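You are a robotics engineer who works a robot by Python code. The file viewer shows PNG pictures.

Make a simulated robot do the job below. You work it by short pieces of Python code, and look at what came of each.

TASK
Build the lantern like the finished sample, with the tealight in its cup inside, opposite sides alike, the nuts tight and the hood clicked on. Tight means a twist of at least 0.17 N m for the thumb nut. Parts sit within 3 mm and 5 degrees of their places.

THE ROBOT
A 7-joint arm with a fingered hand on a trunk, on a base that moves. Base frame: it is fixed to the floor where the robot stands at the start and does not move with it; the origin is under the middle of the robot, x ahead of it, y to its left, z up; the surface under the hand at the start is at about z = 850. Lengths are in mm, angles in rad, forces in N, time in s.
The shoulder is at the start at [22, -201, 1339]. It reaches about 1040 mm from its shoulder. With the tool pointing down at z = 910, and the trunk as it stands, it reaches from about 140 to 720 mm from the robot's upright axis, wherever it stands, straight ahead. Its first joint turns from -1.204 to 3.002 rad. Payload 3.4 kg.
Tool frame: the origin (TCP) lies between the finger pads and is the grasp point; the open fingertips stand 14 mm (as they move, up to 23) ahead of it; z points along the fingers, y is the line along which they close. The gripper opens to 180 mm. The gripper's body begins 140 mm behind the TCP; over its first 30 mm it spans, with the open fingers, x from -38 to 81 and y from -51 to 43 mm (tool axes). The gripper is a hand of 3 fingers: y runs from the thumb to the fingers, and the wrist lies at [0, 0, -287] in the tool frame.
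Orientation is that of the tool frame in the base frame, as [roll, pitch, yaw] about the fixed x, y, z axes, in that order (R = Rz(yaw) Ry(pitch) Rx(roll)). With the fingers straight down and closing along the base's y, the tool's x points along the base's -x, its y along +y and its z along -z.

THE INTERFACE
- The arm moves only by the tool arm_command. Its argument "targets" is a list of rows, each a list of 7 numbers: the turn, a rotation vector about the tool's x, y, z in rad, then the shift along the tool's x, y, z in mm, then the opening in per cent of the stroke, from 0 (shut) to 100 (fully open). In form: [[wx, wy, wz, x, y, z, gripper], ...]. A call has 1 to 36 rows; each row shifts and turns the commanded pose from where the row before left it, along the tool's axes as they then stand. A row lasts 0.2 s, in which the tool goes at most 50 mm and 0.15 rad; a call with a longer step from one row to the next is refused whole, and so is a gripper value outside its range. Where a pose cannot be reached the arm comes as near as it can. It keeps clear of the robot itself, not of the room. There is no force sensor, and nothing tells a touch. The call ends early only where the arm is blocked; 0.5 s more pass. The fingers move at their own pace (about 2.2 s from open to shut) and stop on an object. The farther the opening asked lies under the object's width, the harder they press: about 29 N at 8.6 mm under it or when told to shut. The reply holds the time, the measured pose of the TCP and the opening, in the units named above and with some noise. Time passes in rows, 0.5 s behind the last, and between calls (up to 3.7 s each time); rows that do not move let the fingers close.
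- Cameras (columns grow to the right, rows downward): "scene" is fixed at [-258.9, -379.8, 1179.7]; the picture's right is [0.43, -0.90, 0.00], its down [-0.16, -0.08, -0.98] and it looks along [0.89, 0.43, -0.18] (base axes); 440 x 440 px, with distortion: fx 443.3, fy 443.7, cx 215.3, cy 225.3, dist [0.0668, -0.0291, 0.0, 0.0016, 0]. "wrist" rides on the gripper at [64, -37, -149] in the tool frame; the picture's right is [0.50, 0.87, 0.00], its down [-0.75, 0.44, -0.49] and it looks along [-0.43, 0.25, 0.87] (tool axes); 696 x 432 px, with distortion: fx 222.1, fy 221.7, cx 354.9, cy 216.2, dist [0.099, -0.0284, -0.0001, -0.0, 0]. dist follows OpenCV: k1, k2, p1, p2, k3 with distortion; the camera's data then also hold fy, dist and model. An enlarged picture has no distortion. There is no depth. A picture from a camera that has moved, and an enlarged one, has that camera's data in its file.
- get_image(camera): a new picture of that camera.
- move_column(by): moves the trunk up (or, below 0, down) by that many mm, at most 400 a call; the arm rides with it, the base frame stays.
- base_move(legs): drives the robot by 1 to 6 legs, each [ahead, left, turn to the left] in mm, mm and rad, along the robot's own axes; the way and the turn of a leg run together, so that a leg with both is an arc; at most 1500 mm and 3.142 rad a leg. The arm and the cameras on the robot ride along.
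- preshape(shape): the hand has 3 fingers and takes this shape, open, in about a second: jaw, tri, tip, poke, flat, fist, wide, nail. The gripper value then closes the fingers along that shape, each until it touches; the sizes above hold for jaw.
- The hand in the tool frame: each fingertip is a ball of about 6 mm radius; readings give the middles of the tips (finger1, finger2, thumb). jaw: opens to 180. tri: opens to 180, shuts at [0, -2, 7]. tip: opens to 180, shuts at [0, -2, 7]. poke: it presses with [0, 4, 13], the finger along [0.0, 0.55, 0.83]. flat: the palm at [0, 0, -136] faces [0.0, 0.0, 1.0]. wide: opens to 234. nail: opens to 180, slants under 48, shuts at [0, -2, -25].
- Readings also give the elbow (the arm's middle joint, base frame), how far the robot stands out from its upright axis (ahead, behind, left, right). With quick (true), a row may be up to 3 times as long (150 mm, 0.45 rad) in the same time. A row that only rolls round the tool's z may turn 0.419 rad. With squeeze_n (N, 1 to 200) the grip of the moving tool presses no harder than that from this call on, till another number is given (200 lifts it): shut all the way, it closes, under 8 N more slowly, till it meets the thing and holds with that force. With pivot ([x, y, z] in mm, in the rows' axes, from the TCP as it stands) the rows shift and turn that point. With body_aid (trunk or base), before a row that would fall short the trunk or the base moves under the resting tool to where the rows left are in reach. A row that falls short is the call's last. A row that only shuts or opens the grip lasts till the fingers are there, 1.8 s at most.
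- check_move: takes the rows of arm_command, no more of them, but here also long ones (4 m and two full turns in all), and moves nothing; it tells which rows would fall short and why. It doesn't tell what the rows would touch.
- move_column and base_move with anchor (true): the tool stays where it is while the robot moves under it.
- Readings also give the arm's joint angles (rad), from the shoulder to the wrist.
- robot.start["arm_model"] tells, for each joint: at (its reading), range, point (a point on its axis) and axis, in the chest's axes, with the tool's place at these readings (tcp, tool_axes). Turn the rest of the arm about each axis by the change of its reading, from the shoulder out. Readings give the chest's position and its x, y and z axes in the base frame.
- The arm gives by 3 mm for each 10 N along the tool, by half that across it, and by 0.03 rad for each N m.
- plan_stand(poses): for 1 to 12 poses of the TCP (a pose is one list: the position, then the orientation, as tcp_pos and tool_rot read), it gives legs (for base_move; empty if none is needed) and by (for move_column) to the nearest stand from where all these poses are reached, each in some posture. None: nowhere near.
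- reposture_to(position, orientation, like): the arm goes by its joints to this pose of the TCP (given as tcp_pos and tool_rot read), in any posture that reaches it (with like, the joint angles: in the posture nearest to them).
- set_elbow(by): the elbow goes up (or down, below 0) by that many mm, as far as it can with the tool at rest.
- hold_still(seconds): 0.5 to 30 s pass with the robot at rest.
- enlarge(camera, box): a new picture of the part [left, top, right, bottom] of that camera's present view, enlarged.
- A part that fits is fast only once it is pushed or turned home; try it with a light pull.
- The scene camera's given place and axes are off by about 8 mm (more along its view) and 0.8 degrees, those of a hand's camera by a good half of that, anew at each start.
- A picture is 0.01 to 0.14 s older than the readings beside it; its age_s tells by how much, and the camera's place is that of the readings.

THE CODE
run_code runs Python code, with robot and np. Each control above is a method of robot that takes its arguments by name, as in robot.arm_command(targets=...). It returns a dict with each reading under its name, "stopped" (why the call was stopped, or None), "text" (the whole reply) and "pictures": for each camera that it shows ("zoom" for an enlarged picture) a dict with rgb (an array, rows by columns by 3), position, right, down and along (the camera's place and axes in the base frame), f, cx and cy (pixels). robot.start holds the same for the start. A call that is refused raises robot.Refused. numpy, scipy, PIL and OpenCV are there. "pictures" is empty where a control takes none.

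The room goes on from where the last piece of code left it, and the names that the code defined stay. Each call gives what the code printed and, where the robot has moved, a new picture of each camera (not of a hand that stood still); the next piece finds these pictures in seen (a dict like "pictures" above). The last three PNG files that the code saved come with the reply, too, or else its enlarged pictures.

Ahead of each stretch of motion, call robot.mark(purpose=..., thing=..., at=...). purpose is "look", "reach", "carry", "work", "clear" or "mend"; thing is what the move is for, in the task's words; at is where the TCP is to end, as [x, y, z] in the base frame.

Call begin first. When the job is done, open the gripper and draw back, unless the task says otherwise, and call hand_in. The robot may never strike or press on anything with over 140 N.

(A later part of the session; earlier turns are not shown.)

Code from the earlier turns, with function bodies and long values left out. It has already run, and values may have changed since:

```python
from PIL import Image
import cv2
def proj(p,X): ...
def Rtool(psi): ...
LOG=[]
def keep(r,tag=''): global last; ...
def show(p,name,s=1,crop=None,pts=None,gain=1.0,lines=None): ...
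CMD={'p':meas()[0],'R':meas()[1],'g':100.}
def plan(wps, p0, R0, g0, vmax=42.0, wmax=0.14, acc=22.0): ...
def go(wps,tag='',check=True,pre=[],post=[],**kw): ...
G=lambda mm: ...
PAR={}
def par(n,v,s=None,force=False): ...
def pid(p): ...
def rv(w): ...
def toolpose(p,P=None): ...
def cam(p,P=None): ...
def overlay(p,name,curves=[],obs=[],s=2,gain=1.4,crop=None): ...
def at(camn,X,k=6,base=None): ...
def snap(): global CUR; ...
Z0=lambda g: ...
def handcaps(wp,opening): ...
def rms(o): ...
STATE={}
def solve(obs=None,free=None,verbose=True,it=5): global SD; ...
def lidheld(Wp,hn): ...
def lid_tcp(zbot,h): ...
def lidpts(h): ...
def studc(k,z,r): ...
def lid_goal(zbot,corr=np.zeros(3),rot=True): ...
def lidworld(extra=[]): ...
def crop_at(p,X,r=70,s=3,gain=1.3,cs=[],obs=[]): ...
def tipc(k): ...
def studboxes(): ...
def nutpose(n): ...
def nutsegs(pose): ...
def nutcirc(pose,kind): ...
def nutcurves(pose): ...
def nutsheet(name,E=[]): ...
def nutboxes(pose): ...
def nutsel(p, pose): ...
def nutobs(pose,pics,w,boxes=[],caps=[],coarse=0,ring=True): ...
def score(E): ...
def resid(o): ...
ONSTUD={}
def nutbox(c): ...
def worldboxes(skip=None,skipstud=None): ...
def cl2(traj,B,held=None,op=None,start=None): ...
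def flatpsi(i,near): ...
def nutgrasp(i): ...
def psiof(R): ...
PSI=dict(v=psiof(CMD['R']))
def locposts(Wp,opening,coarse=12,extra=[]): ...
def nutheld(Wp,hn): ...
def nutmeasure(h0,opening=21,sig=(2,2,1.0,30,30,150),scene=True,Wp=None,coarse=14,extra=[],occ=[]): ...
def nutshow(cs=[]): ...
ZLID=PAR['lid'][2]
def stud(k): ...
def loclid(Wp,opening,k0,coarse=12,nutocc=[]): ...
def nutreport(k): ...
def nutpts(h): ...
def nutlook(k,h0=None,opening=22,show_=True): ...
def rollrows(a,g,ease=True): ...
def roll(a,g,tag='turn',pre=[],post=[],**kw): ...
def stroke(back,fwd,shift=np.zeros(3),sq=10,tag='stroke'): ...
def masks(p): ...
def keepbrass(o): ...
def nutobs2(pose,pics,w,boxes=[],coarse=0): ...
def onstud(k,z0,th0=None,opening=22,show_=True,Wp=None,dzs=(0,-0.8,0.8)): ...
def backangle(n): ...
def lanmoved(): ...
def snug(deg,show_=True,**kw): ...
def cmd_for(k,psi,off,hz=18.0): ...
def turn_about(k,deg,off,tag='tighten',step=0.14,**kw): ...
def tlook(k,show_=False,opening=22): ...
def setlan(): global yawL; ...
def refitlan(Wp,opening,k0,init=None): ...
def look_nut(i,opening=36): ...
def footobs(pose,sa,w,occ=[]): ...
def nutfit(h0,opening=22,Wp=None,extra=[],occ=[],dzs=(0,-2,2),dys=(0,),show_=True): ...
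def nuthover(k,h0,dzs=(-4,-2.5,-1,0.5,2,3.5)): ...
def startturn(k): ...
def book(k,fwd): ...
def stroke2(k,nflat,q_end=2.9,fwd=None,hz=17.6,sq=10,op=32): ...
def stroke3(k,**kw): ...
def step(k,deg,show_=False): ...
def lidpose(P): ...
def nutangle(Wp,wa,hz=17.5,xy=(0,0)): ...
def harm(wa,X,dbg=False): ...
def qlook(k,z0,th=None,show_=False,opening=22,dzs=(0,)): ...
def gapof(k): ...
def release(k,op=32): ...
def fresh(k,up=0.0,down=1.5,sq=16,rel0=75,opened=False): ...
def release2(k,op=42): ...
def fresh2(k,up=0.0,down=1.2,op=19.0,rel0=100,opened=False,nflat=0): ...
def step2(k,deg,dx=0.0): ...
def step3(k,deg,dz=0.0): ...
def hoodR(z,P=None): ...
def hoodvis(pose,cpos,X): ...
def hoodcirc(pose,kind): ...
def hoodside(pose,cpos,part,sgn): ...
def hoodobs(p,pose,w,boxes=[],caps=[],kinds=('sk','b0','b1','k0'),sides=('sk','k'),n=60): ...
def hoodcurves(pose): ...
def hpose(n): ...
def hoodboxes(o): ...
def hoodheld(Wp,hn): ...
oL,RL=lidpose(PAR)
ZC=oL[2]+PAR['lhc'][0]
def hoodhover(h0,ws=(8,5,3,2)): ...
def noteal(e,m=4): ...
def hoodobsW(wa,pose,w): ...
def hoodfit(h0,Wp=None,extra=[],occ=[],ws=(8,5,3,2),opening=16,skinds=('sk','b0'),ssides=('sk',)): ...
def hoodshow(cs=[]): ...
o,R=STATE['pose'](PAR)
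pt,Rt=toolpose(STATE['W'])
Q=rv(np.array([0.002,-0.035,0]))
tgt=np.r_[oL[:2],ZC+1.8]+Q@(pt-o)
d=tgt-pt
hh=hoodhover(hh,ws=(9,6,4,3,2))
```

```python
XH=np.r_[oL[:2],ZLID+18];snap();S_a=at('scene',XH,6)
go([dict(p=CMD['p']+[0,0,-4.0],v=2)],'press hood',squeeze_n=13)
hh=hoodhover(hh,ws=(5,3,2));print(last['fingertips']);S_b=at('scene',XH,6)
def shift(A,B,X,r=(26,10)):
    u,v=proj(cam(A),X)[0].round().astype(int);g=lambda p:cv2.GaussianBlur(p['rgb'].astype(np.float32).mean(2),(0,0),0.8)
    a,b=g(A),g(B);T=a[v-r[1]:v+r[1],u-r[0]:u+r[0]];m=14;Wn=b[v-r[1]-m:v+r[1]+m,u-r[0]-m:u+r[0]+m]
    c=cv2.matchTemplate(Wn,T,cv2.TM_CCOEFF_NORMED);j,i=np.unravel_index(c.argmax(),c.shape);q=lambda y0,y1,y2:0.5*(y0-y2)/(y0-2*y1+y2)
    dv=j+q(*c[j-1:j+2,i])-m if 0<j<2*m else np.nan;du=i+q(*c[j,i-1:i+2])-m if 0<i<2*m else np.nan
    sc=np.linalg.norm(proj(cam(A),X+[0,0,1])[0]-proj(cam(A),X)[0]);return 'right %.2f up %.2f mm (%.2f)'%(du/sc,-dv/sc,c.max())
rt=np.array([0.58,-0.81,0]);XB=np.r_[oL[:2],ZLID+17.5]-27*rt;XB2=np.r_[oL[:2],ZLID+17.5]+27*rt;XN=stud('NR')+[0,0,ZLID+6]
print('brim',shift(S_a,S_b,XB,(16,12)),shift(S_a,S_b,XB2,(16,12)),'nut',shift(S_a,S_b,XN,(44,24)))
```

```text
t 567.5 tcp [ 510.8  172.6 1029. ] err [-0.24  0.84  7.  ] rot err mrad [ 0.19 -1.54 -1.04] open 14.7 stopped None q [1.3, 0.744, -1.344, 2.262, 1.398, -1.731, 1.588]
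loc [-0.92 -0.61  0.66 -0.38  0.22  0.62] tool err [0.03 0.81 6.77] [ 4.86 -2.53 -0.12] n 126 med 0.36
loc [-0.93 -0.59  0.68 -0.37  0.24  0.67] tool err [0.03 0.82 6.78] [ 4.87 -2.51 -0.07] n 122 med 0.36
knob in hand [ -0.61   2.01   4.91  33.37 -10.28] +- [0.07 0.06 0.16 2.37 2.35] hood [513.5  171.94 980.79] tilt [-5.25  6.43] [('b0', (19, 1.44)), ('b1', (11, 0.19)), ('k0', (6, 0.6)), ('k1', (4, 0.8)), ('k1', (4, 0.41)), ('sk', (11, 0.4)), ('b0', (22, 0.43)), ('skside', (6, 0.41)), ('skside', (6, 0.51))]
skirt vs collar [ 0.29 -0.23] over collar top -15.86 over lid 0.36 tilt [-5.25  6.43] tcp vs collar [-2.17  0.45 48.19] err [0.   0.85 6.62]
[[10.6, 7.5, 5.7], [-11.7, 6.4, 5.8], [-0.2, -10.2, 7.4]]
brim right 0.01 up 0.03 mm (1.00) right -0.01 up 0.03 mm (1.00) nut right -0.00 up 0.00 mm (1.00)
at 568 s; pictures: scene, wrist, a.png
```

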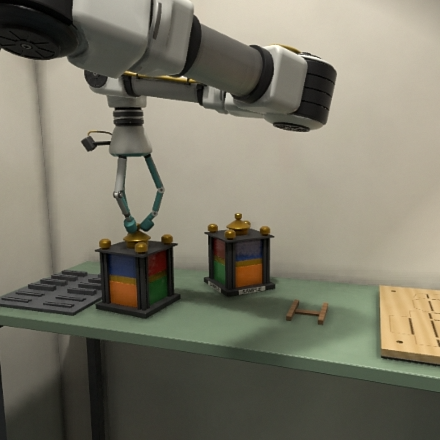

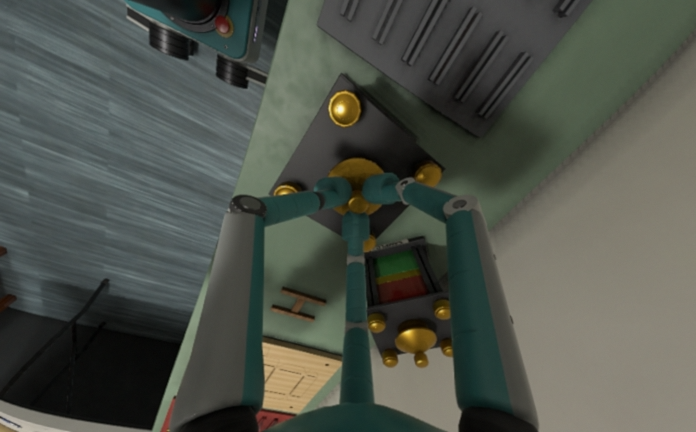

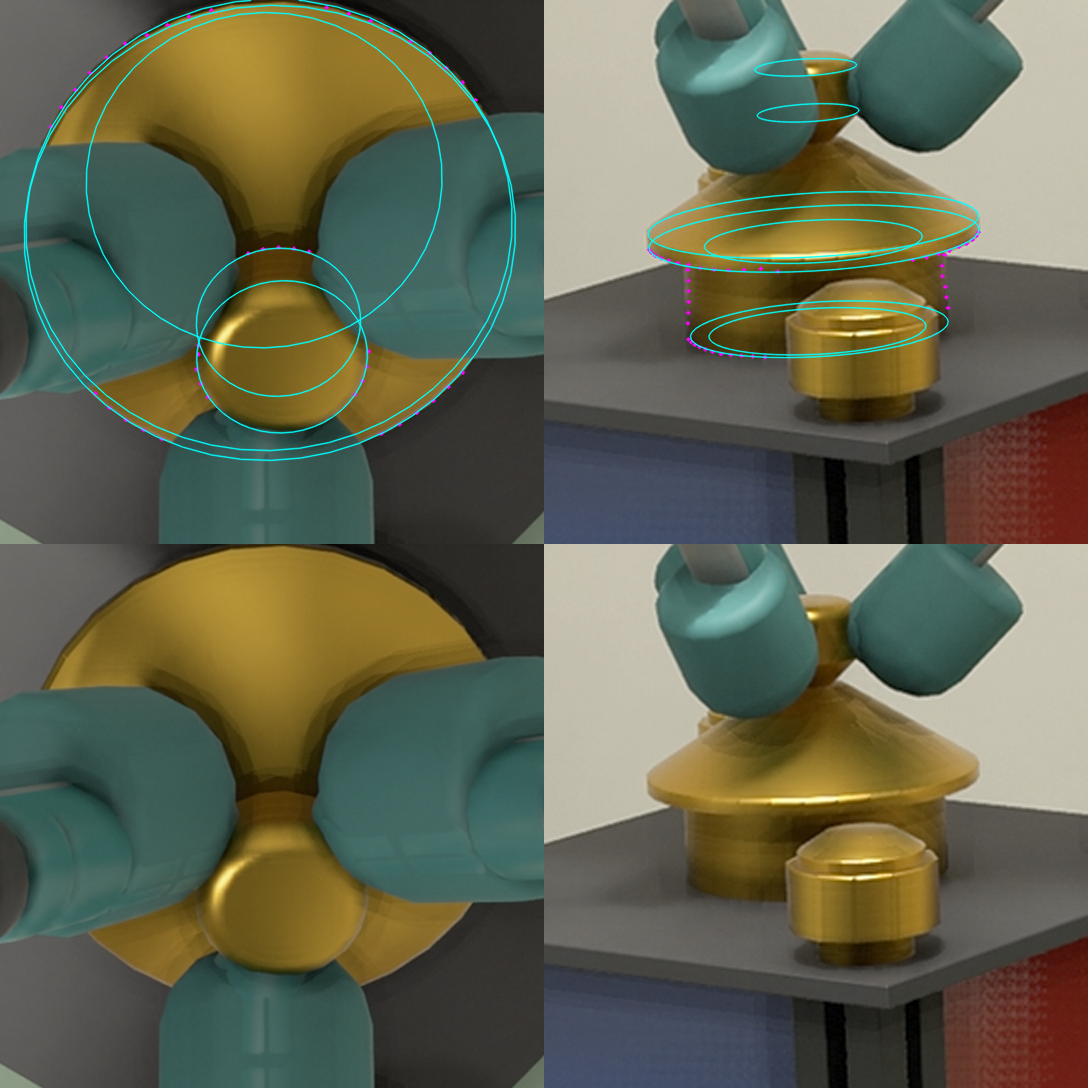

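```python
go([dict(p=CMD['p']+[0,0,8.6],v=3)],'pull hood')
hh=hoodhover(hh,ws=(6,4,3,2));print(last['fingertips']);S_c=at('scene',XH,6)
print('brim',shift(S_b,S_c,XB,(16,12)),shift(S_b,S_c,XB2,(16,12)),'nut',shift(S_b,S_c,XN,(44,24)))
```

```text
t 568.5 tcp [ 510.9  173.  1030.8] err [-0.14  1.24  0.2 ] rot err mrad [ 0.67  4.52 -0.05] open 13.8 stopped None q [1.302, 0.744, -1.34, 2.264, 1.407, -1.735, 1.592]
loc [-1.07  0.07 -0.44 -0.01  0.39 -0.05] tool err [-0.18  0.6  -0.54] [3.93 1.58 1.27] n 122 med 0.31
loc [-1.07  0.08 -0.44 -0.01  0.4   0.09] tool err [-0.18  0.6  -0.54] [3.93 1.59 1.41] n 122 med 0.28
knob in hand [-0.42  2.12  6.06 28.81 -9.25] +- [0.07 0.06 0.16 2.32 2.32] hood [513.43 171.91 980.78] tilt [-5.73  5.94] [('b0', (17, 1.12)), ('b1', (10, 0.25)), ('k0', (5, 0.44)), ('k1', (5, 0.58)), ('k1', (4, 0.37)), ('sk', (11, 0.35)), ('b0', (20, 0.55)), ('skside', (6, 0.88)), ('skside', (6, 0.62))]
skirt vs collar [ 0.22 -0.25] over collar top -15.88 over lid 0.35 tilt [-5.73  5.94] tcp vs collar [-2.37  0.19 49.34] err [-0.2   0.6  -0.84]
[[10.6, 7.5, 5.7], [-11.7, 6.4, 5.8], [-0.2, -10.2, 7.4]]
brim right 0.01 up 0.03 mm (1.00) right 0.02 up -0.01 mm (1.00) nut right 0.01 up 0.00 mm (1.00)
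at 569 s; pictures: scene, wrist, a.png
```

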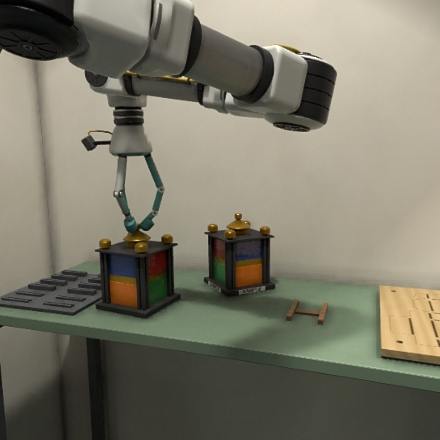

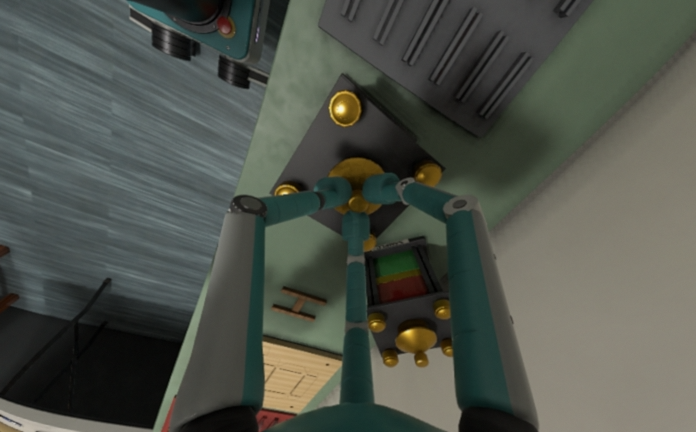

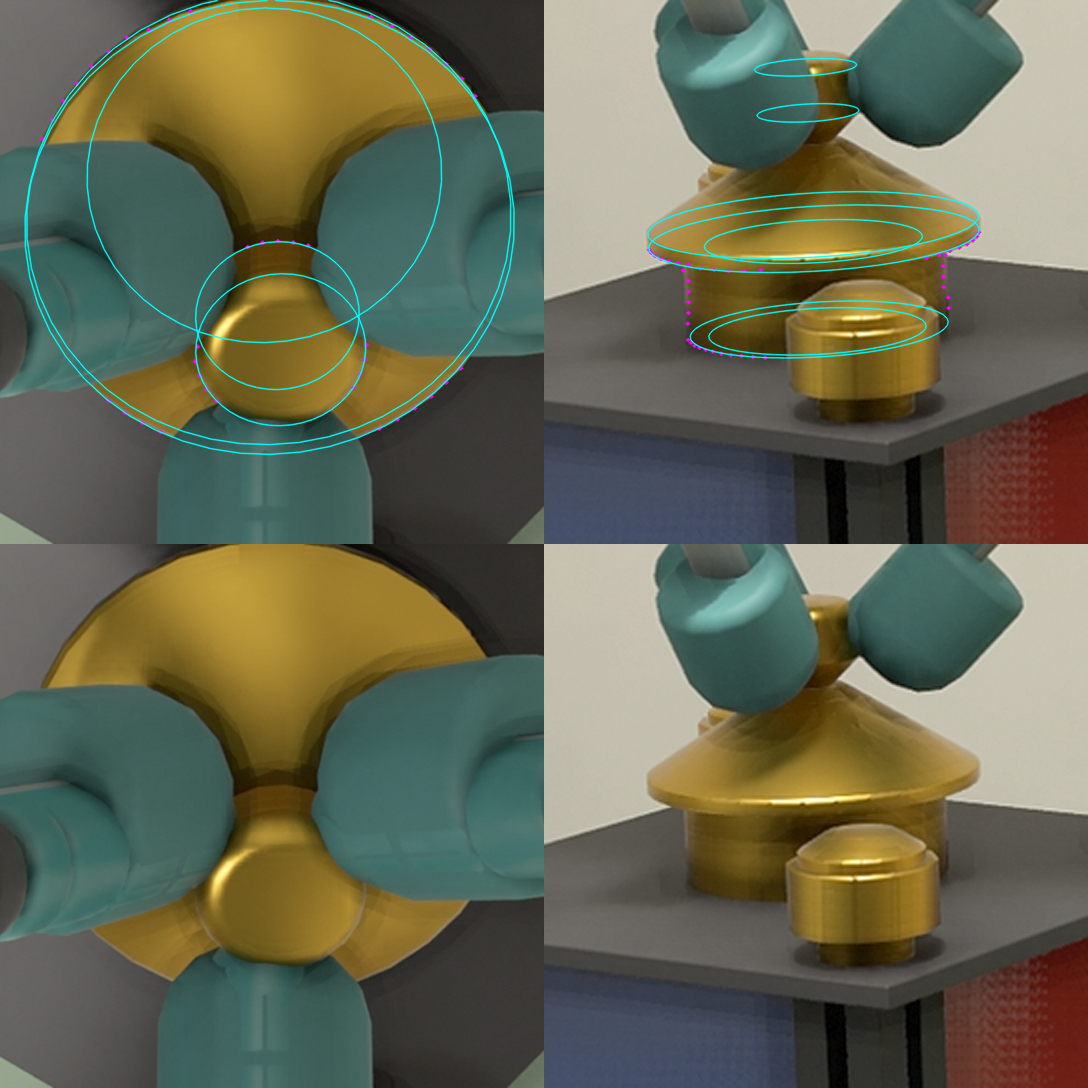

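```python
go([dict(p=CMD['p']+[0,0,1.6],v=2)],'pull hood')
hh=hoodhover(hh,ws=(6,4,3,2));print(last['fingertips']);S_d=at('scene',XH,6)
print('brim',shift(S_b,S_d,XB,(16,12)),shift(S_b,S_d,XB2,(16,12)),'nut',shift(S_b,S_d,XN,(44,24)))
```

```text
t 569.1 tcp [ 510.3  171.9 1031.1] err [-0.74  0.14 -1.1 ] rot err mrad [ 0.67  4.52 -0.05] open 13.1 stopped None q [1.304, 0.744, -1.339, 2.265, 1.41, -1.737, 1.593]
loc [ 0.53  0.93 -0.34  0.23 -0.08  0.52] tool err [-0.24  0.62 -1.43] [2.31 3.   0.47] n 124 med 0.27
loc [ 0.52  0.93 -0.35  0.24 -0.1   0.44] tool err [-0.25  0.61 -1.43] [2.31 2.99 0.4 ] n 123 med 0.26
knob in hand [-0.38  2.17  6.74 27.63 -8.47] +- [0.07 0.06 0.16 2.37 2.32] hood [513.41 171.92 980.83] tilt [-5.38  6.66] [('b0', (18, 1.15)), ('b1', (10, 0.17)), ('k0', (5, 0.32)), ('k1', (5, 0.8)), ('k1', (3, 0.44)), ('sk', (11, 0.46)), ('b0', (21, 0.56)), ('skside', (6, 1.05)), ('skside', (6, 0.62))]
skirt vs collar [ 0.2  -0.25] over collar top -15.83 over lid 0.40 tilt [-5.38  6.66] tcp vs collar [-2.44  0.2  50.06] err [-0.26  0.61 -1.71]
[[10.6, 7.5, 5.7], [-10.9, 6.4, 6.7], [-0.2, -10.2, 7.4]]
brim right 0.01 up 0.02 mm (1.00) right 0.02 up -0.00 mm (1.00) nut right 0.01 up 0.00 mm (1.00)
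at 569 s; pictures: scene, wrist, a.png
```

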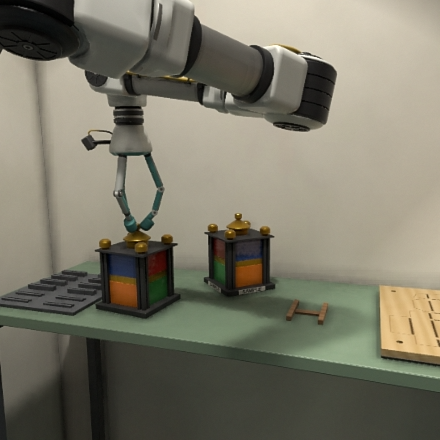

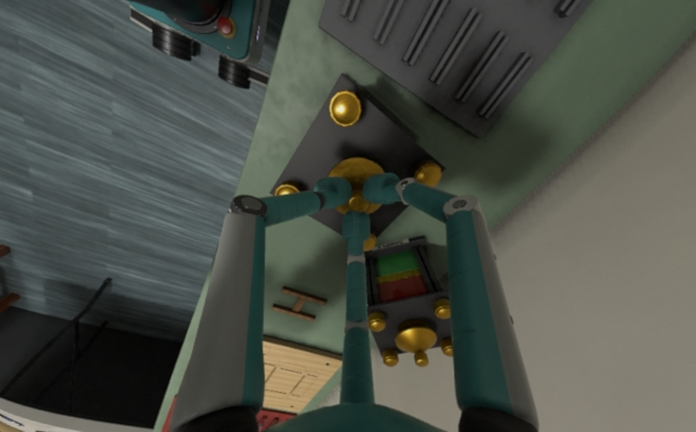

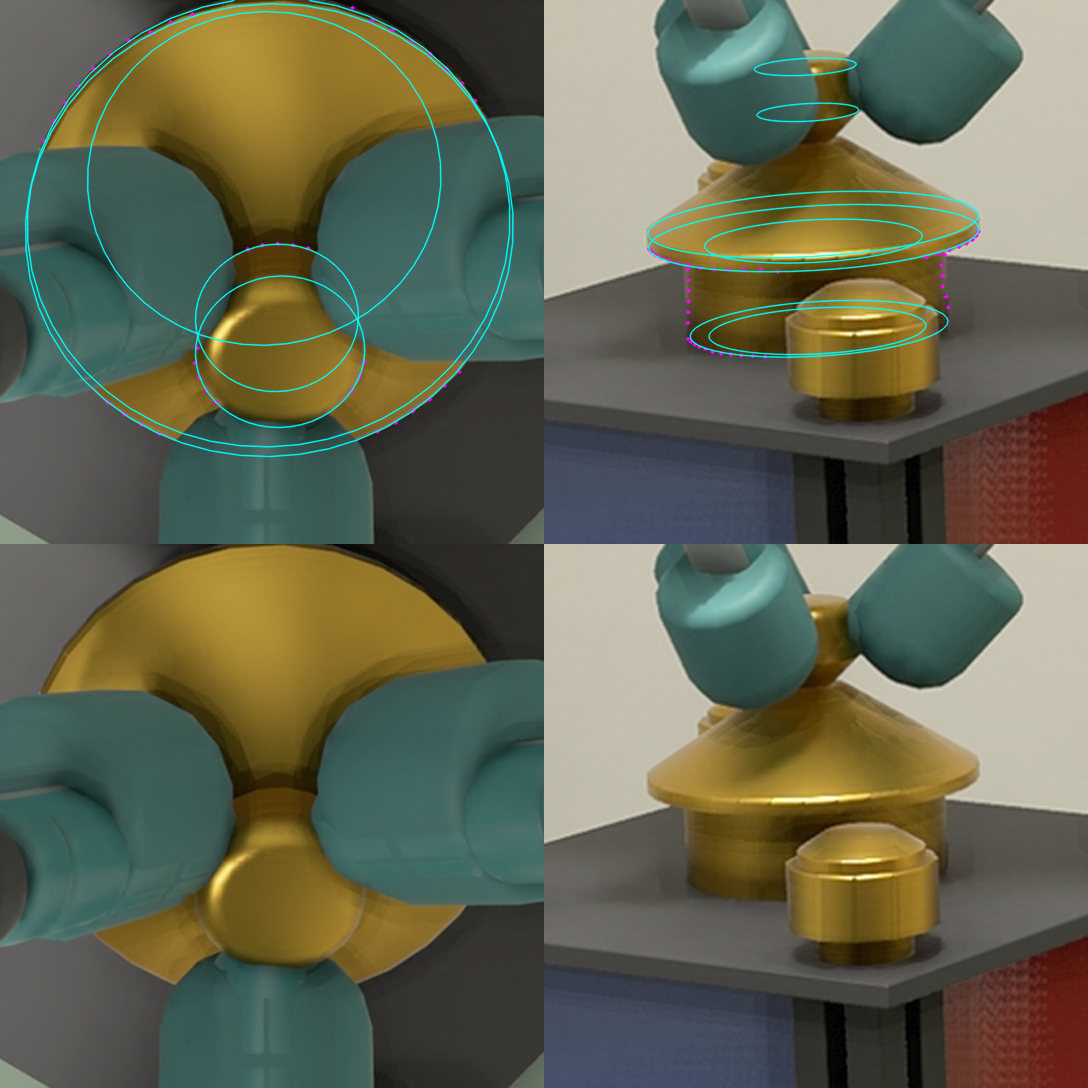

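```python
p0=CMD['p'].copy();e=np.array([490,0,1120.])
robot.mark(purpose='clear',thing='hood',at=list(map(float,e)))
wps=[dict(p=p0+[0,0,50],g=G(44),r=25,v=30),dict(p=e,R=Rtool(PSI['v']),g=G(70))]
tr=plan(wps,CMD['p'],CMD['R'],G(36));print(cl2(tr,worldboxes()+hoodboxes(oL)))
go(wps,'draw back',pre=[Z0(G(36))])
snap();S_e=at('scene',XH,6)
print('brim',shift(S_b,S_e,XB,(16,12)),shift(S_b,S_e,XB2,(16,12)),'nut',shift(S_b,S_e,XN,(44,24)));lanmoved()
a=at('scene',np.array([513,172,940.]),4);b=at('scene',np.array([720,27,940.]),5)
Image.fromarray(np.hstack([show(a,None,1.5,gain=1.2),show(b,None,1.5,gain=1.2)])).save('a.png')
show(at('wrist',np.array([513,172,950.]),3),'b.png',1.5,gain=1.4)
```

```text
[9, 14, 32, 47, 62, 88, 116, 131]
t 572.2 tcp [ 491.3   -0.9 1121.7] err [ 1.3 -0.9  1.7] rot err mrad [ 5.21 -2.14  1.93] open 69.5 stopped None q [1.401, 1.203, -1.127, 2.405, 1.733, -1.803, 1.316]
brim right 0.25 up 1.35 mm (0.99) right 0.46 up 1.13 mm (0.97) nut right -0.01 up 0.00 mm (1.00)
lantern moved [-0.13 -0.06 -0.67] [(175, 0.24), (244, 0.22), (174, 0.23)]
at 572 s; pictures: scene, wrist, a.png, b.png
```

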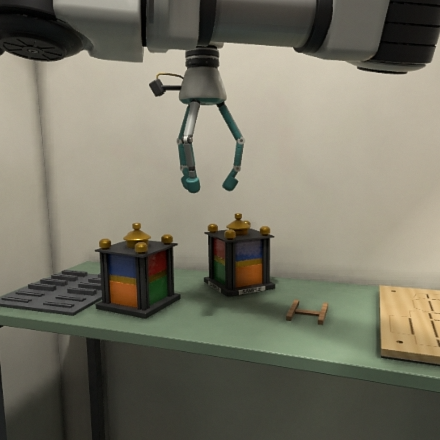

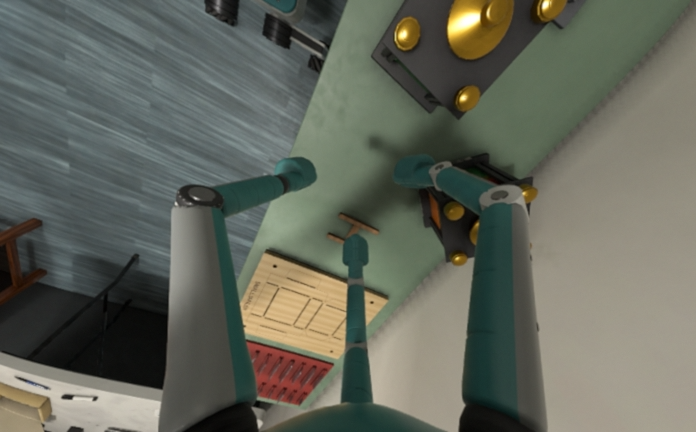

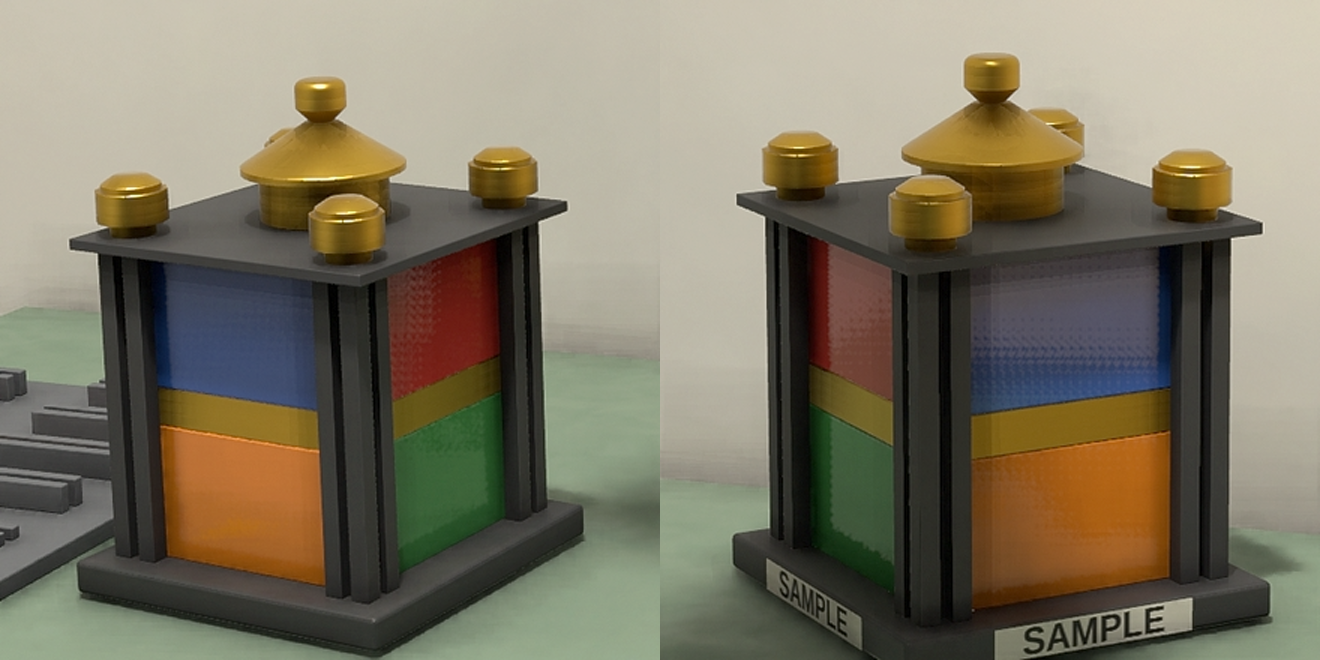

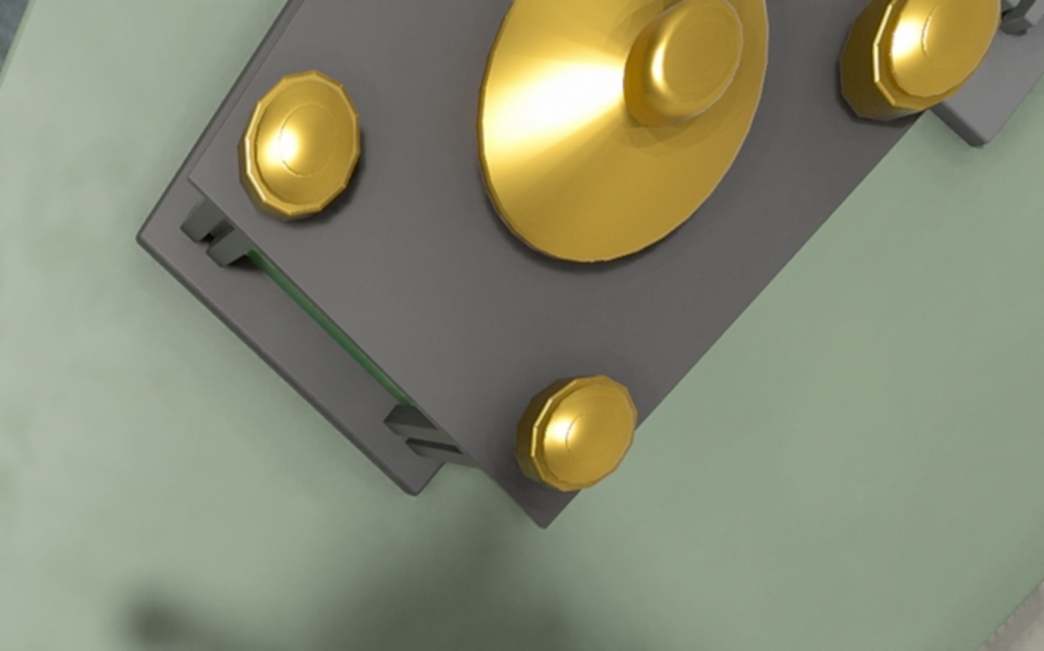

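```python
cr=lambda p:crop_at(p,XH,110,3,1.4)
Image.fromarray(np.vstack([np.hstack([cr(S_b),cr(S_e)])])).save('a.png')
par('hoodL',np.r_[oL[:2],ZLID+1.3,0,0],[0.5,0.5,2,20,20],force=True);pose=hpose('hoodL');occ=sum([[(b[0],b[1],b[2]+1) for b in nutbox(stud(j)+[0,0,z])] for j,z in ONSTUD.items()],[])
for w in(4,3,2):
    E=hoodobs(S_e,pose,w,occ,[],kinds=('sk','b0','k0'),sides=('sk','k'));solve(E,['hoodL'],False)
print(PAR['hoodL']-np.r_[oL,0,0],[(e_[4],rms(e_)) for e_ in E])
overlay(S_e,'b.png',hoodcurves(pose),E,s=3,gain=1.3,crop=(110,100,330,320))
print(LOG[-1][1]['text'][:400])
```

```text
[ 0.52 -0.62  1.21 -9.56  6.52] [('sk', (11, 0.23)), ('b0', (29, 0.24)), ('k0', (15, 0.31)), ('skside', (6, 0.68)), ('skside', (6, 0.27)), ('kside', (7, 0.02)), ('kside', (7, 0.08))]
time_s: 572.2
tcp_pos: [491.3, -0.9, 1121.7]
tool_rot: [3.139, -0.005, 1.66]
opening: 69.5
shape: jaw
fingertips: [[35.2, 19.6, 6.8], [-35.5, 19.5, 7.7], [0.1, -40.7, 6.8]]
joint angles: [1.401, 1.203, -1.127, 2.405, 1.733, -1.803, 1.316]
elbow: [334.0, -321.4, 1320.8]
joints allow a turn about the tool's z of: [1.571, -4.189]
trunk travel left (down, up): [-444.0, 98.0]
robot x, y, heading: [39.6
at 572 s; pictures: a.png, b.png
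```

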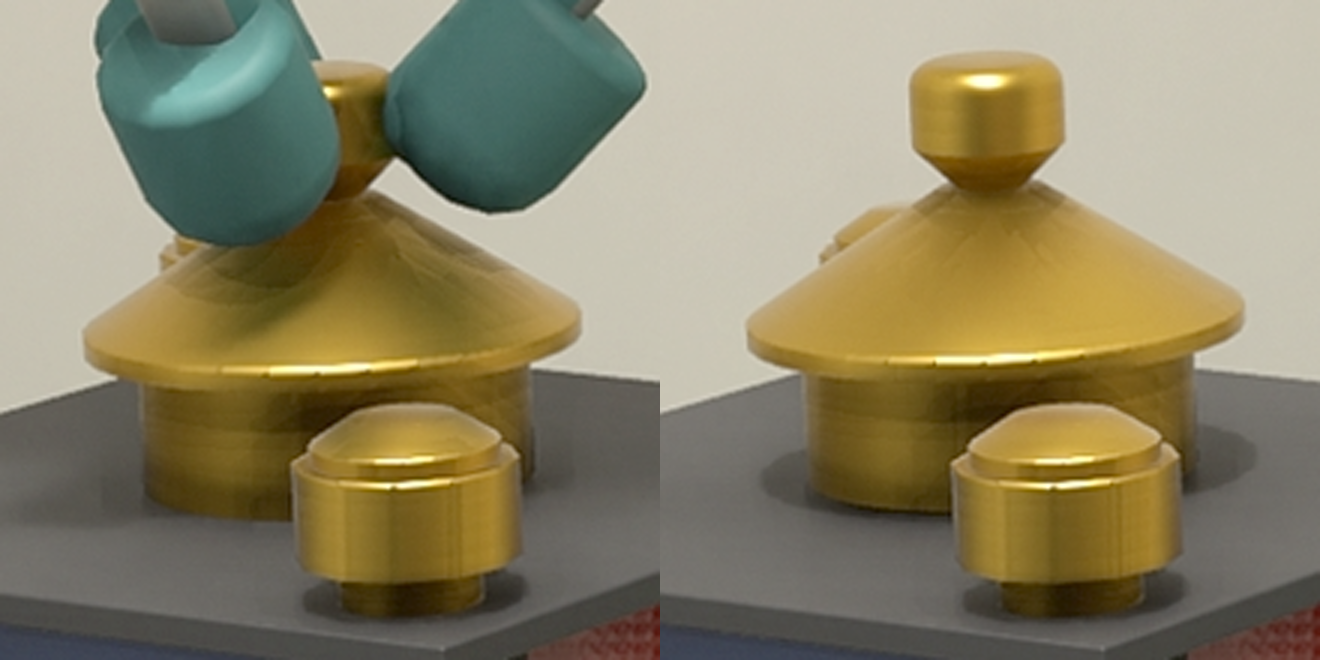

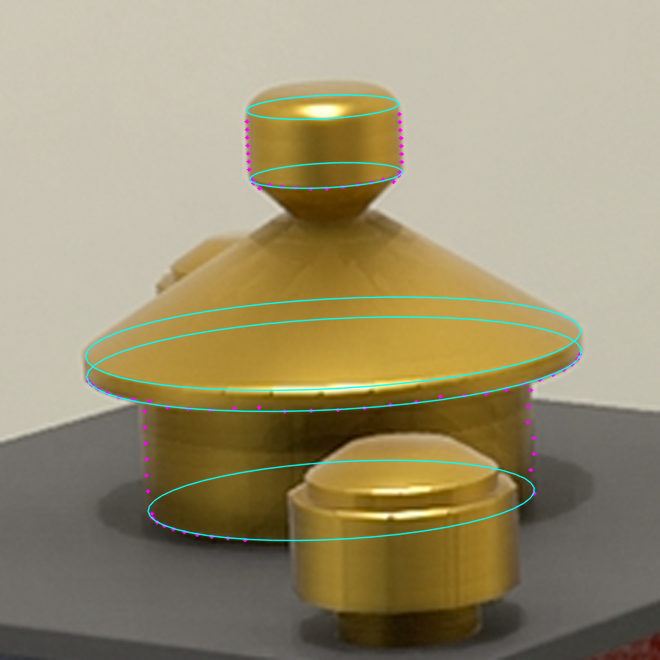

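```python
R1=Rtool(PSI['v']);oh=np.r_[oL[:2]+[0.3,-0.4],ZLID+1.2];pg=oh+[0,0,50];e=pg+[0,0,7]-[0.3,0.3,1.2]
wps=[dict(p=e+[-2,-12,40],R=R1,g=G(36),r=30),dict(p=e,g=G(34),v=18)]
tr=plan(wps,CMD['p'],CMD['R'],CMD['g']);c=cl2(tr,worldboxes()+hoodboxes(oh));print(c);assert min(c)>4
robot.mark(purpose='mend',thing='hood',at=list(map(float,pg)))
go(wps,'back to hood')
Wp=snap();HB=[(b[0],b[1],b[2]+2) for b in hoodboxes(oh)];EL=loclid(Wp,34,'NR',nutocc=HB);EL=loclid(Wp,34,'NR',coarse=2,nutocc=HB)
par('hoodL',np.r_[oh,0,0],[0.5,0.5,0.3,15,15],force=True);pose=hpose('hoodL');wa=at('wrist',oh+[0,0,28],6);sa=at('scene',oh+[0,0,15],6);CP=handcaps(Wp,34)
for w in(4,3,2):
    EW=hoodobsW(wa,pose,w+1);ES=hoodobs(sa,pose,w,occ,CP,kinds=('sk','b0'),sides=('sk',));solve(EW+ES+EL,['hoodL',pid(Wp)],False)
o,R=pose(PAR);pt,Rt=toolpose(Wp);dg=o+R@[0,0,43]+[0,0,7]-pt;print(PAR['hoodL']-np.r_[oL,0,0],'to go',dg)
STATE.update(pics=[wa,sa],pose=pose,EW=EW+ES);hoodshow()
```

```text
[129, 109, 76, 48, 33, 20, 8, 7]
t 574.3 tcp [ 511.5  171.1 1038.5] err [-1.71 -0.37  1.07] rot err mrad [ 3.04 -0.33 -0.06] open 32.2 stopped None q [1.321, 0.74, -1.319, 2.238, 1.464, -1.745, 1.573]
loc [ 0.24  0.18  0.3   0.02 -0.15  0.01] tool err [-0.4  -0.04  0.77] [ 6.55 -1.67  0.69] n 102 med 0.18
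loc [ 0.24  0.19  0.32  0.02 -0.15  0.01] tool err [-0.39 -0.03  0.79] [ 6.55 -1.67  0.69] n 102 med 0.18
[ 0.71 -0.66  1.43 -8.87 -5.33] to go [ 0.89  0.41 -6.47]
at 574 s; pictures: scene, wrist, a.png
```

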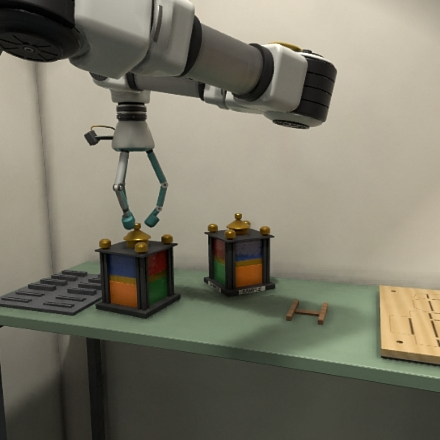

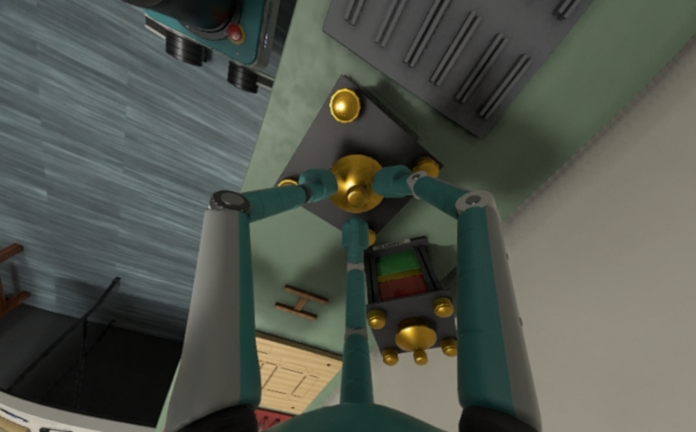

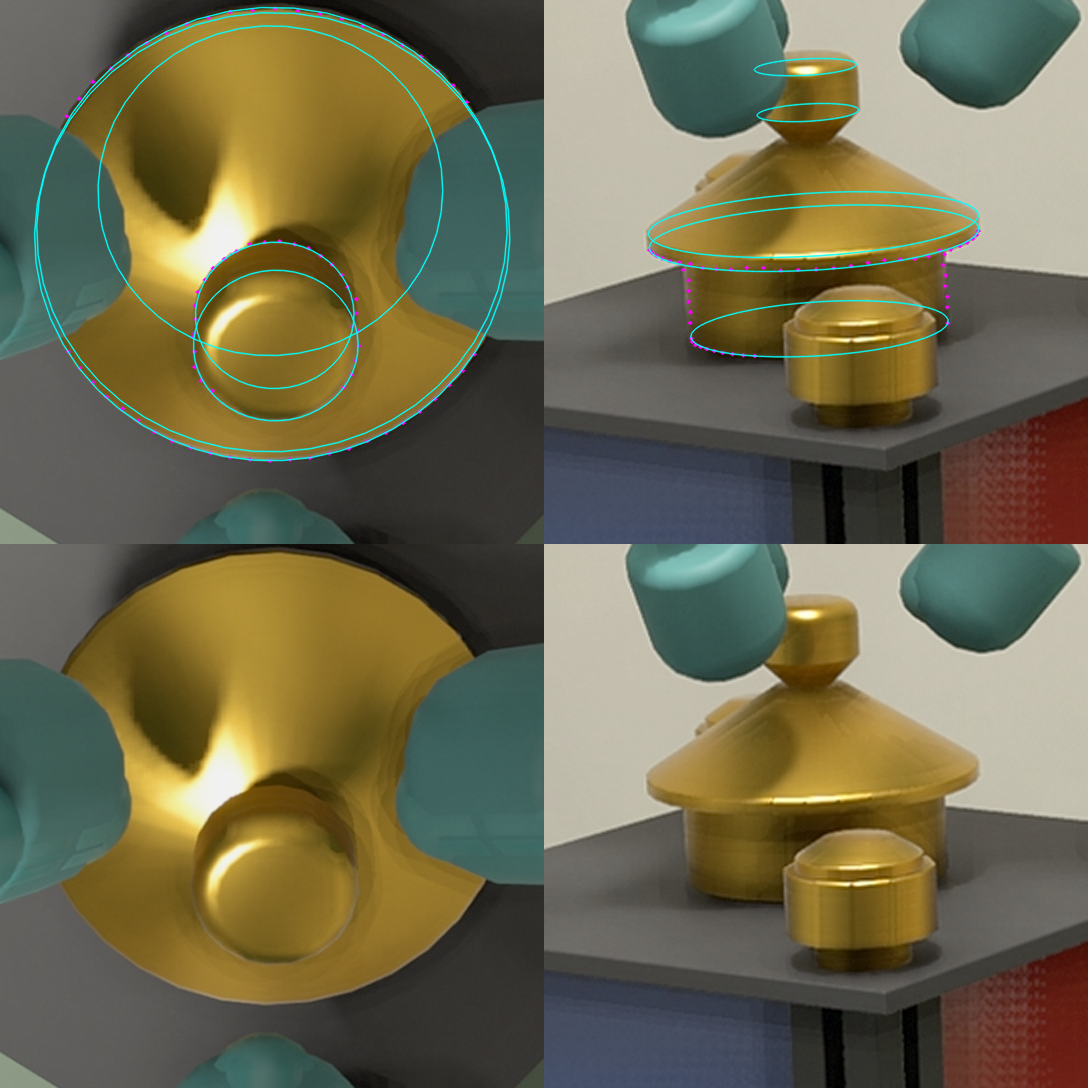

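```python
go([dict(p=CMD['p']+dg+[-0.6,0,0],g=G(26),v=6)],'grip hood',post=[Z0(0)],squeeze_n=11);print(last['fingertips'])
go([dict(p=CMD['p']+[0,0,17.5],v=5)],'lift hood');print(last['fingertips'])
hh=hoodhover([0,0.8,6.2,0,0],ws=(9,6,4,3,2))
```

```text
t 576.2 tcp [ 514.2  172.8 1032.4] err [0.7  0.92 1.44] rot err mrad [ 3.04 -0.33 -0.06] open 14.9 stopped None q [1.309, 0.738, -1.328, 2.232, 1.447, -1.738, 1.569]
[[10.1, 5.4, 6.5], [-9.6, 6.6, 6.7], [-0.4, -11.9, 6.0]]
t 577.4 tcp [ 512.5  171.8 1049. ] err [-1.   -0.08  0.54] rot err mrad [ 3.04 -0.33 -0.06] open 15.0 stopped None q [1.335, 0.737, -1.304, 2.236, 1.489, -1.761, 1.576]
[[10.5, 5.8, 6.8], [-10.7, 5.8, 7.5], [-0.4, -11.9, 6.0]]
loc [-0.24  0.57 -0.31  0.25  0.1   0.63] tool err [-0.01  0.15  0.7 ] [ 5.52 -1.31 -0.84] n 98 med 0.18
loc [-0.24  0.57 -0.3   0.26  0.08  0.67] tool err [-0.01  0.16  0.71] [ 5.53 -1.32 -0.8 ] n 99 med 0.17
knob in hand [-0.26  0.16  6.45 17.92 -4.87] +- [0.08 0.06 0.18 2.52 2.39] hood [512.89 171.86 999.73] tilt [15.96  1.07] [('b0', (17, 1.88)), ('b1', (10, 0.65)), ('k0', (6, 0.4)), ('k1', (4, 1.44)), ('k1', (3, 0.29)), ('sk', (29, 0.49)), ('b0', (29, 0.59)), ('skside', (6, 0.16)), ('skside', (6, 0.89))]
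skirt vs collar [-0.32 -0.31] over collar top 3.07 over lid 19.30 tilt [15.96  1.07] tcp vs collar [ 0.17 -0.05 68.75] err [-0.11  0.24  0.72]
at 577 s; pictures: scene, wrist, a.png
```

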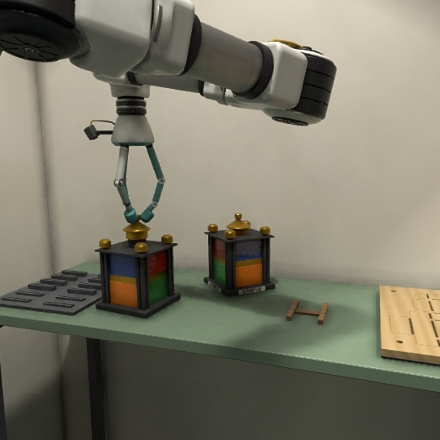

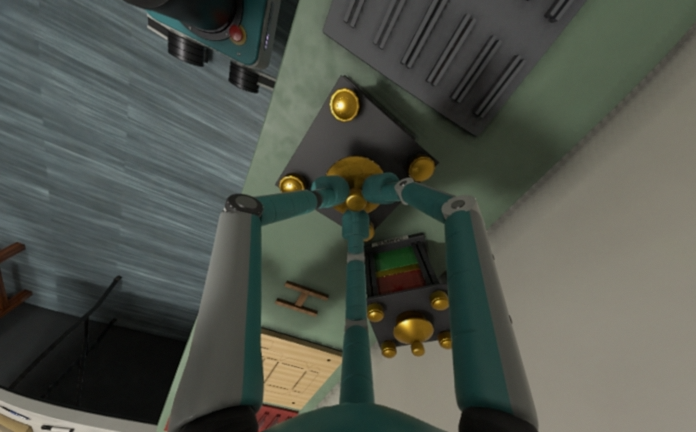

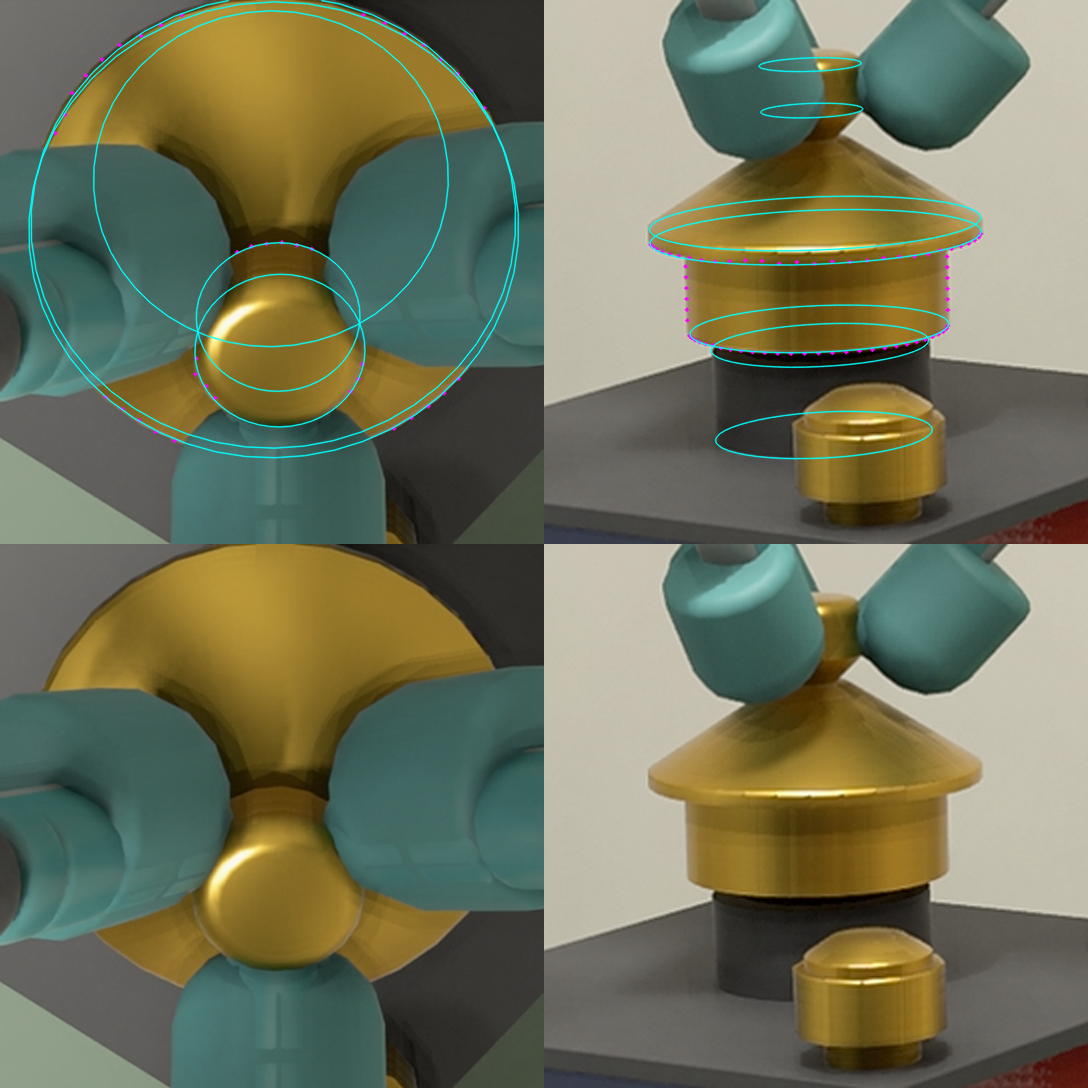

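```python
o,R=STATE['pose'](PAR);pt,Rt=toolpose(STATE['W']);Q=rv(np.array([-0.003,-0.017,0]))
tgt=np.r_[oL[:2]+[0.3,-0.22],ZC+1.2]+Q@(pt-o);d=tgt-pt;print(d);p0=CMD['p'].copy()
go([dict(p=p0+d,R=Q@CMD['R'],v=2),dict(p=p0+d+[0,0,-7],v=2.8)],'hood on')
hh=hoodhover(hh,ws=(8,5,3,2));print(last['fingertips'])
```

```text
[-0.22  0.24 -1.87]
t 578.6 tcp [ 512.9  172.7 1041.8] err [-0.38  0.58  2.22] rot err mrad [ 5.09  4.54 -0.03] open 15.0 stopped None q [1.325, 0.735, -1.318, 2.244, 1.459, -1.756, 1.585]
loc [-1.6   0.44  0.64 -0.02  0.43 -0.11] tool err [-0.8   0.99  1.91] [5.89 3.67 1.9 ] n 100 med 0.33
loc [-1.61  0.44  0.66 -0.02  0.43 -0.1 ] tool err [-0.81  0.99  1.93] [5.89 3.67 1.91] n 98 med 0.31
knob in hand [ -0.18   0.01   5.93   2.99 -13.56] +- [0.08 0.06 0.17 2.34 2.33] hood [513.04 172.5  992.52] tilt [-11.49  11.02] [('b0', (19, 1.58)), ('b1', (11, 0.39)), ('k0', (6, 0.61)), ('k1', (4, 0.83)), ('k1', (4, 0.29)), ('sk', (13, 0.32)), ('b0', (29, 0.6)), ('skside', (6, 0.2)), ('skside', (6, 0.62))]
skirt vs collar [-0.18  0.34] over collar top -4.14 over lid 12.09 tilt [-11.49  11.02] tcp vs collar [-0.78  0.97 61.02] err [-0.85  1.02  1.86]
[[10.5, 5.8, 6.8], [-10.7, 5.8, 7.5], [-0.4, -11.9, 6.0]]
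at 579 s; pictures: scene, wrist, a.png
```

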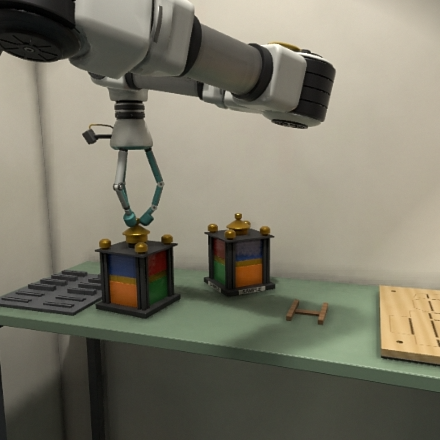

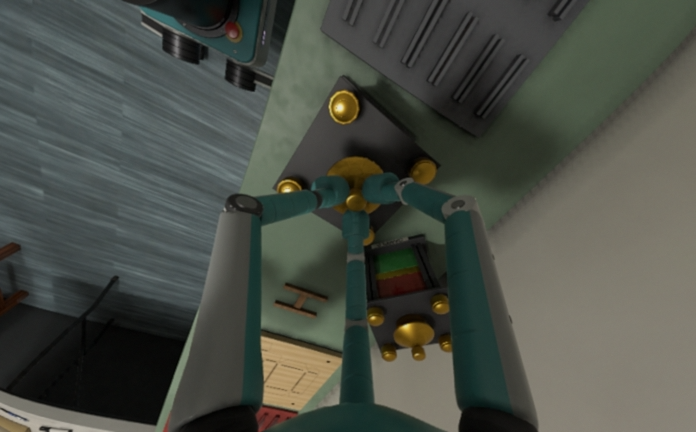

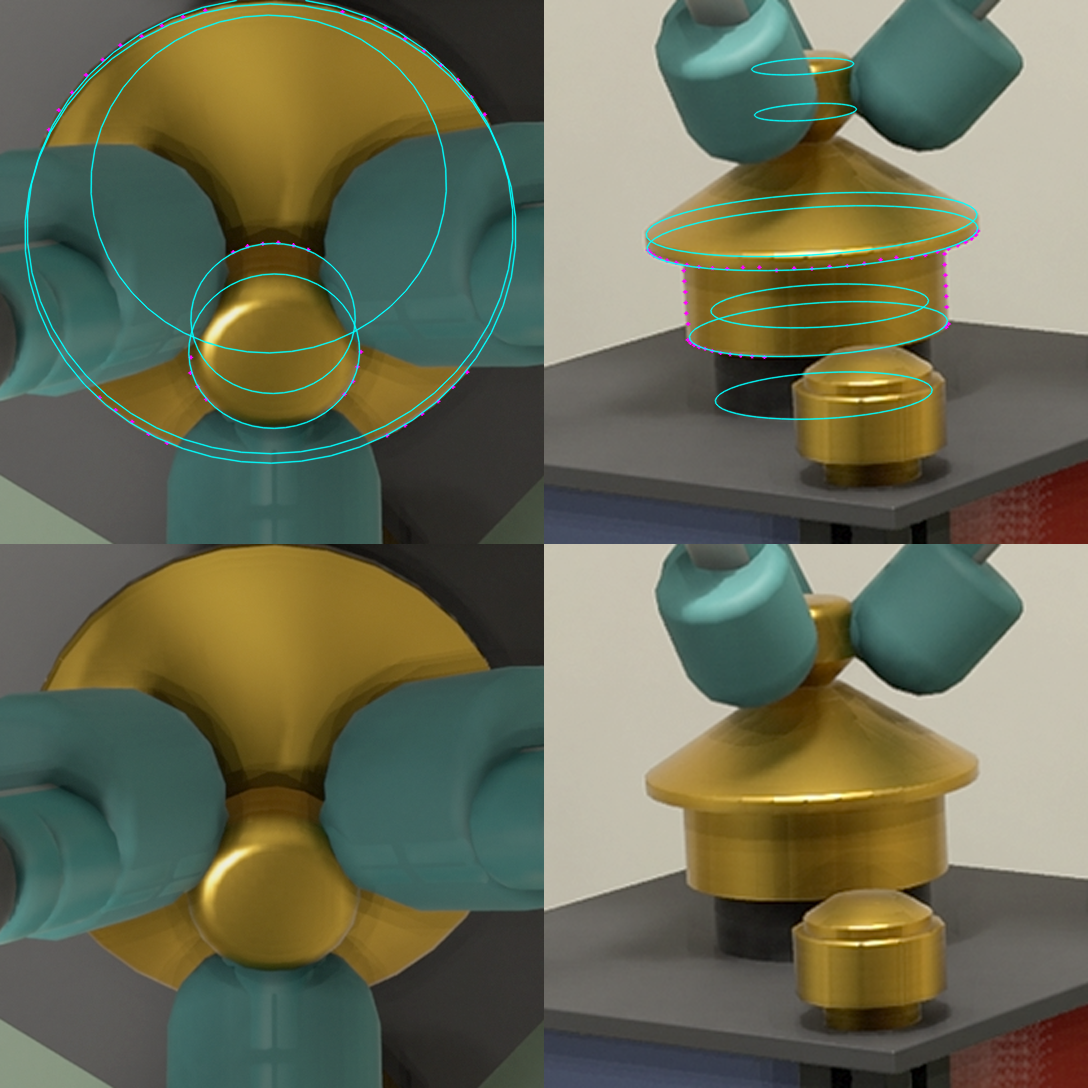

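```python
p0=CMD['p'].copy();robot.mark(purpose='work',thing='hood',at=list(map(float,p0+[0.7,-0.75,-16.5])))
go([dict(p=p0+[0.7,-0.75,-9],v=4),dict(p=p0+[0.7,-0.75,-16.5],v=2.5)],'press hood',squeeze_n=13)
hh=hoodhover(hh,ws=(9,6,4,3,2));print(last['fingertips']);S_f=at('scene',XH,6)
print('brim',shift(S_b,S_f,XB,(16,12)),shift(S_b,S_f,XB2,(16,12)),'nut',shift(S_b,S_f,XN,(44,24)))
```

```text
t 580.0 tcp [ 514.5  172.1 1028.4] err [0.52 0.73 5.32] rot err mrad [ 4.27  2.46 -1.03] open 15.9 stopped None q [1.316, 0.74, -1.347, 2.238, 1.431, -1.728, 1.574]
loc [-1.51 -0.65  0.51 -0.26  0.32  0.03] tool err [-0.16  0.85  5.72] [6.76 3.39 0.66] n 100 med 0.25
loc [-1.51 -0.66  0.51 -0.25  0.31  0.08] tool err [-0.16  0.85  5.71] [6.77 3.38 0.71] n 101 med 0.25
knob in hand [-0.01 -0.58  4.85  8.96 -8.91] +- [0.08 0.06 0.16 2.26 2.28] hood [513.53 171.92 980.8 ] tilt [-5.55  6.03] [('b0', (17, 1.72)), ('b1', (11, 0.32)), ('k0', (6, 0.5)), ('k1', (4, 0.34)), ('k1', (4, 0.3)), ('sk', (11, 0.31)), ('b0', (22, 0.31)), ('skside', (5, 0.32)), ('skside', (6, 0.17))]
skirt vs collar [ 0.32 -0.24] over collar top -15.85 over lid 0.37 tilt [-5.55  6.03] tcp vs collar [ 0.59  0.05 48.23] err [-0.18  0.86  5.57]
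[[11.6, 6.0, 6.6], [-9.3, 6.3, 6.5], [-0.4, -11.9, 6.0]]
brim right -0.08 up -0.01 mm (1.00) right -0.09 up 0.06 mm (1.00) nut right 0.03 up 0.00 mm (1.00)
at 580 s; pictures: scene, wrist, a.png
```

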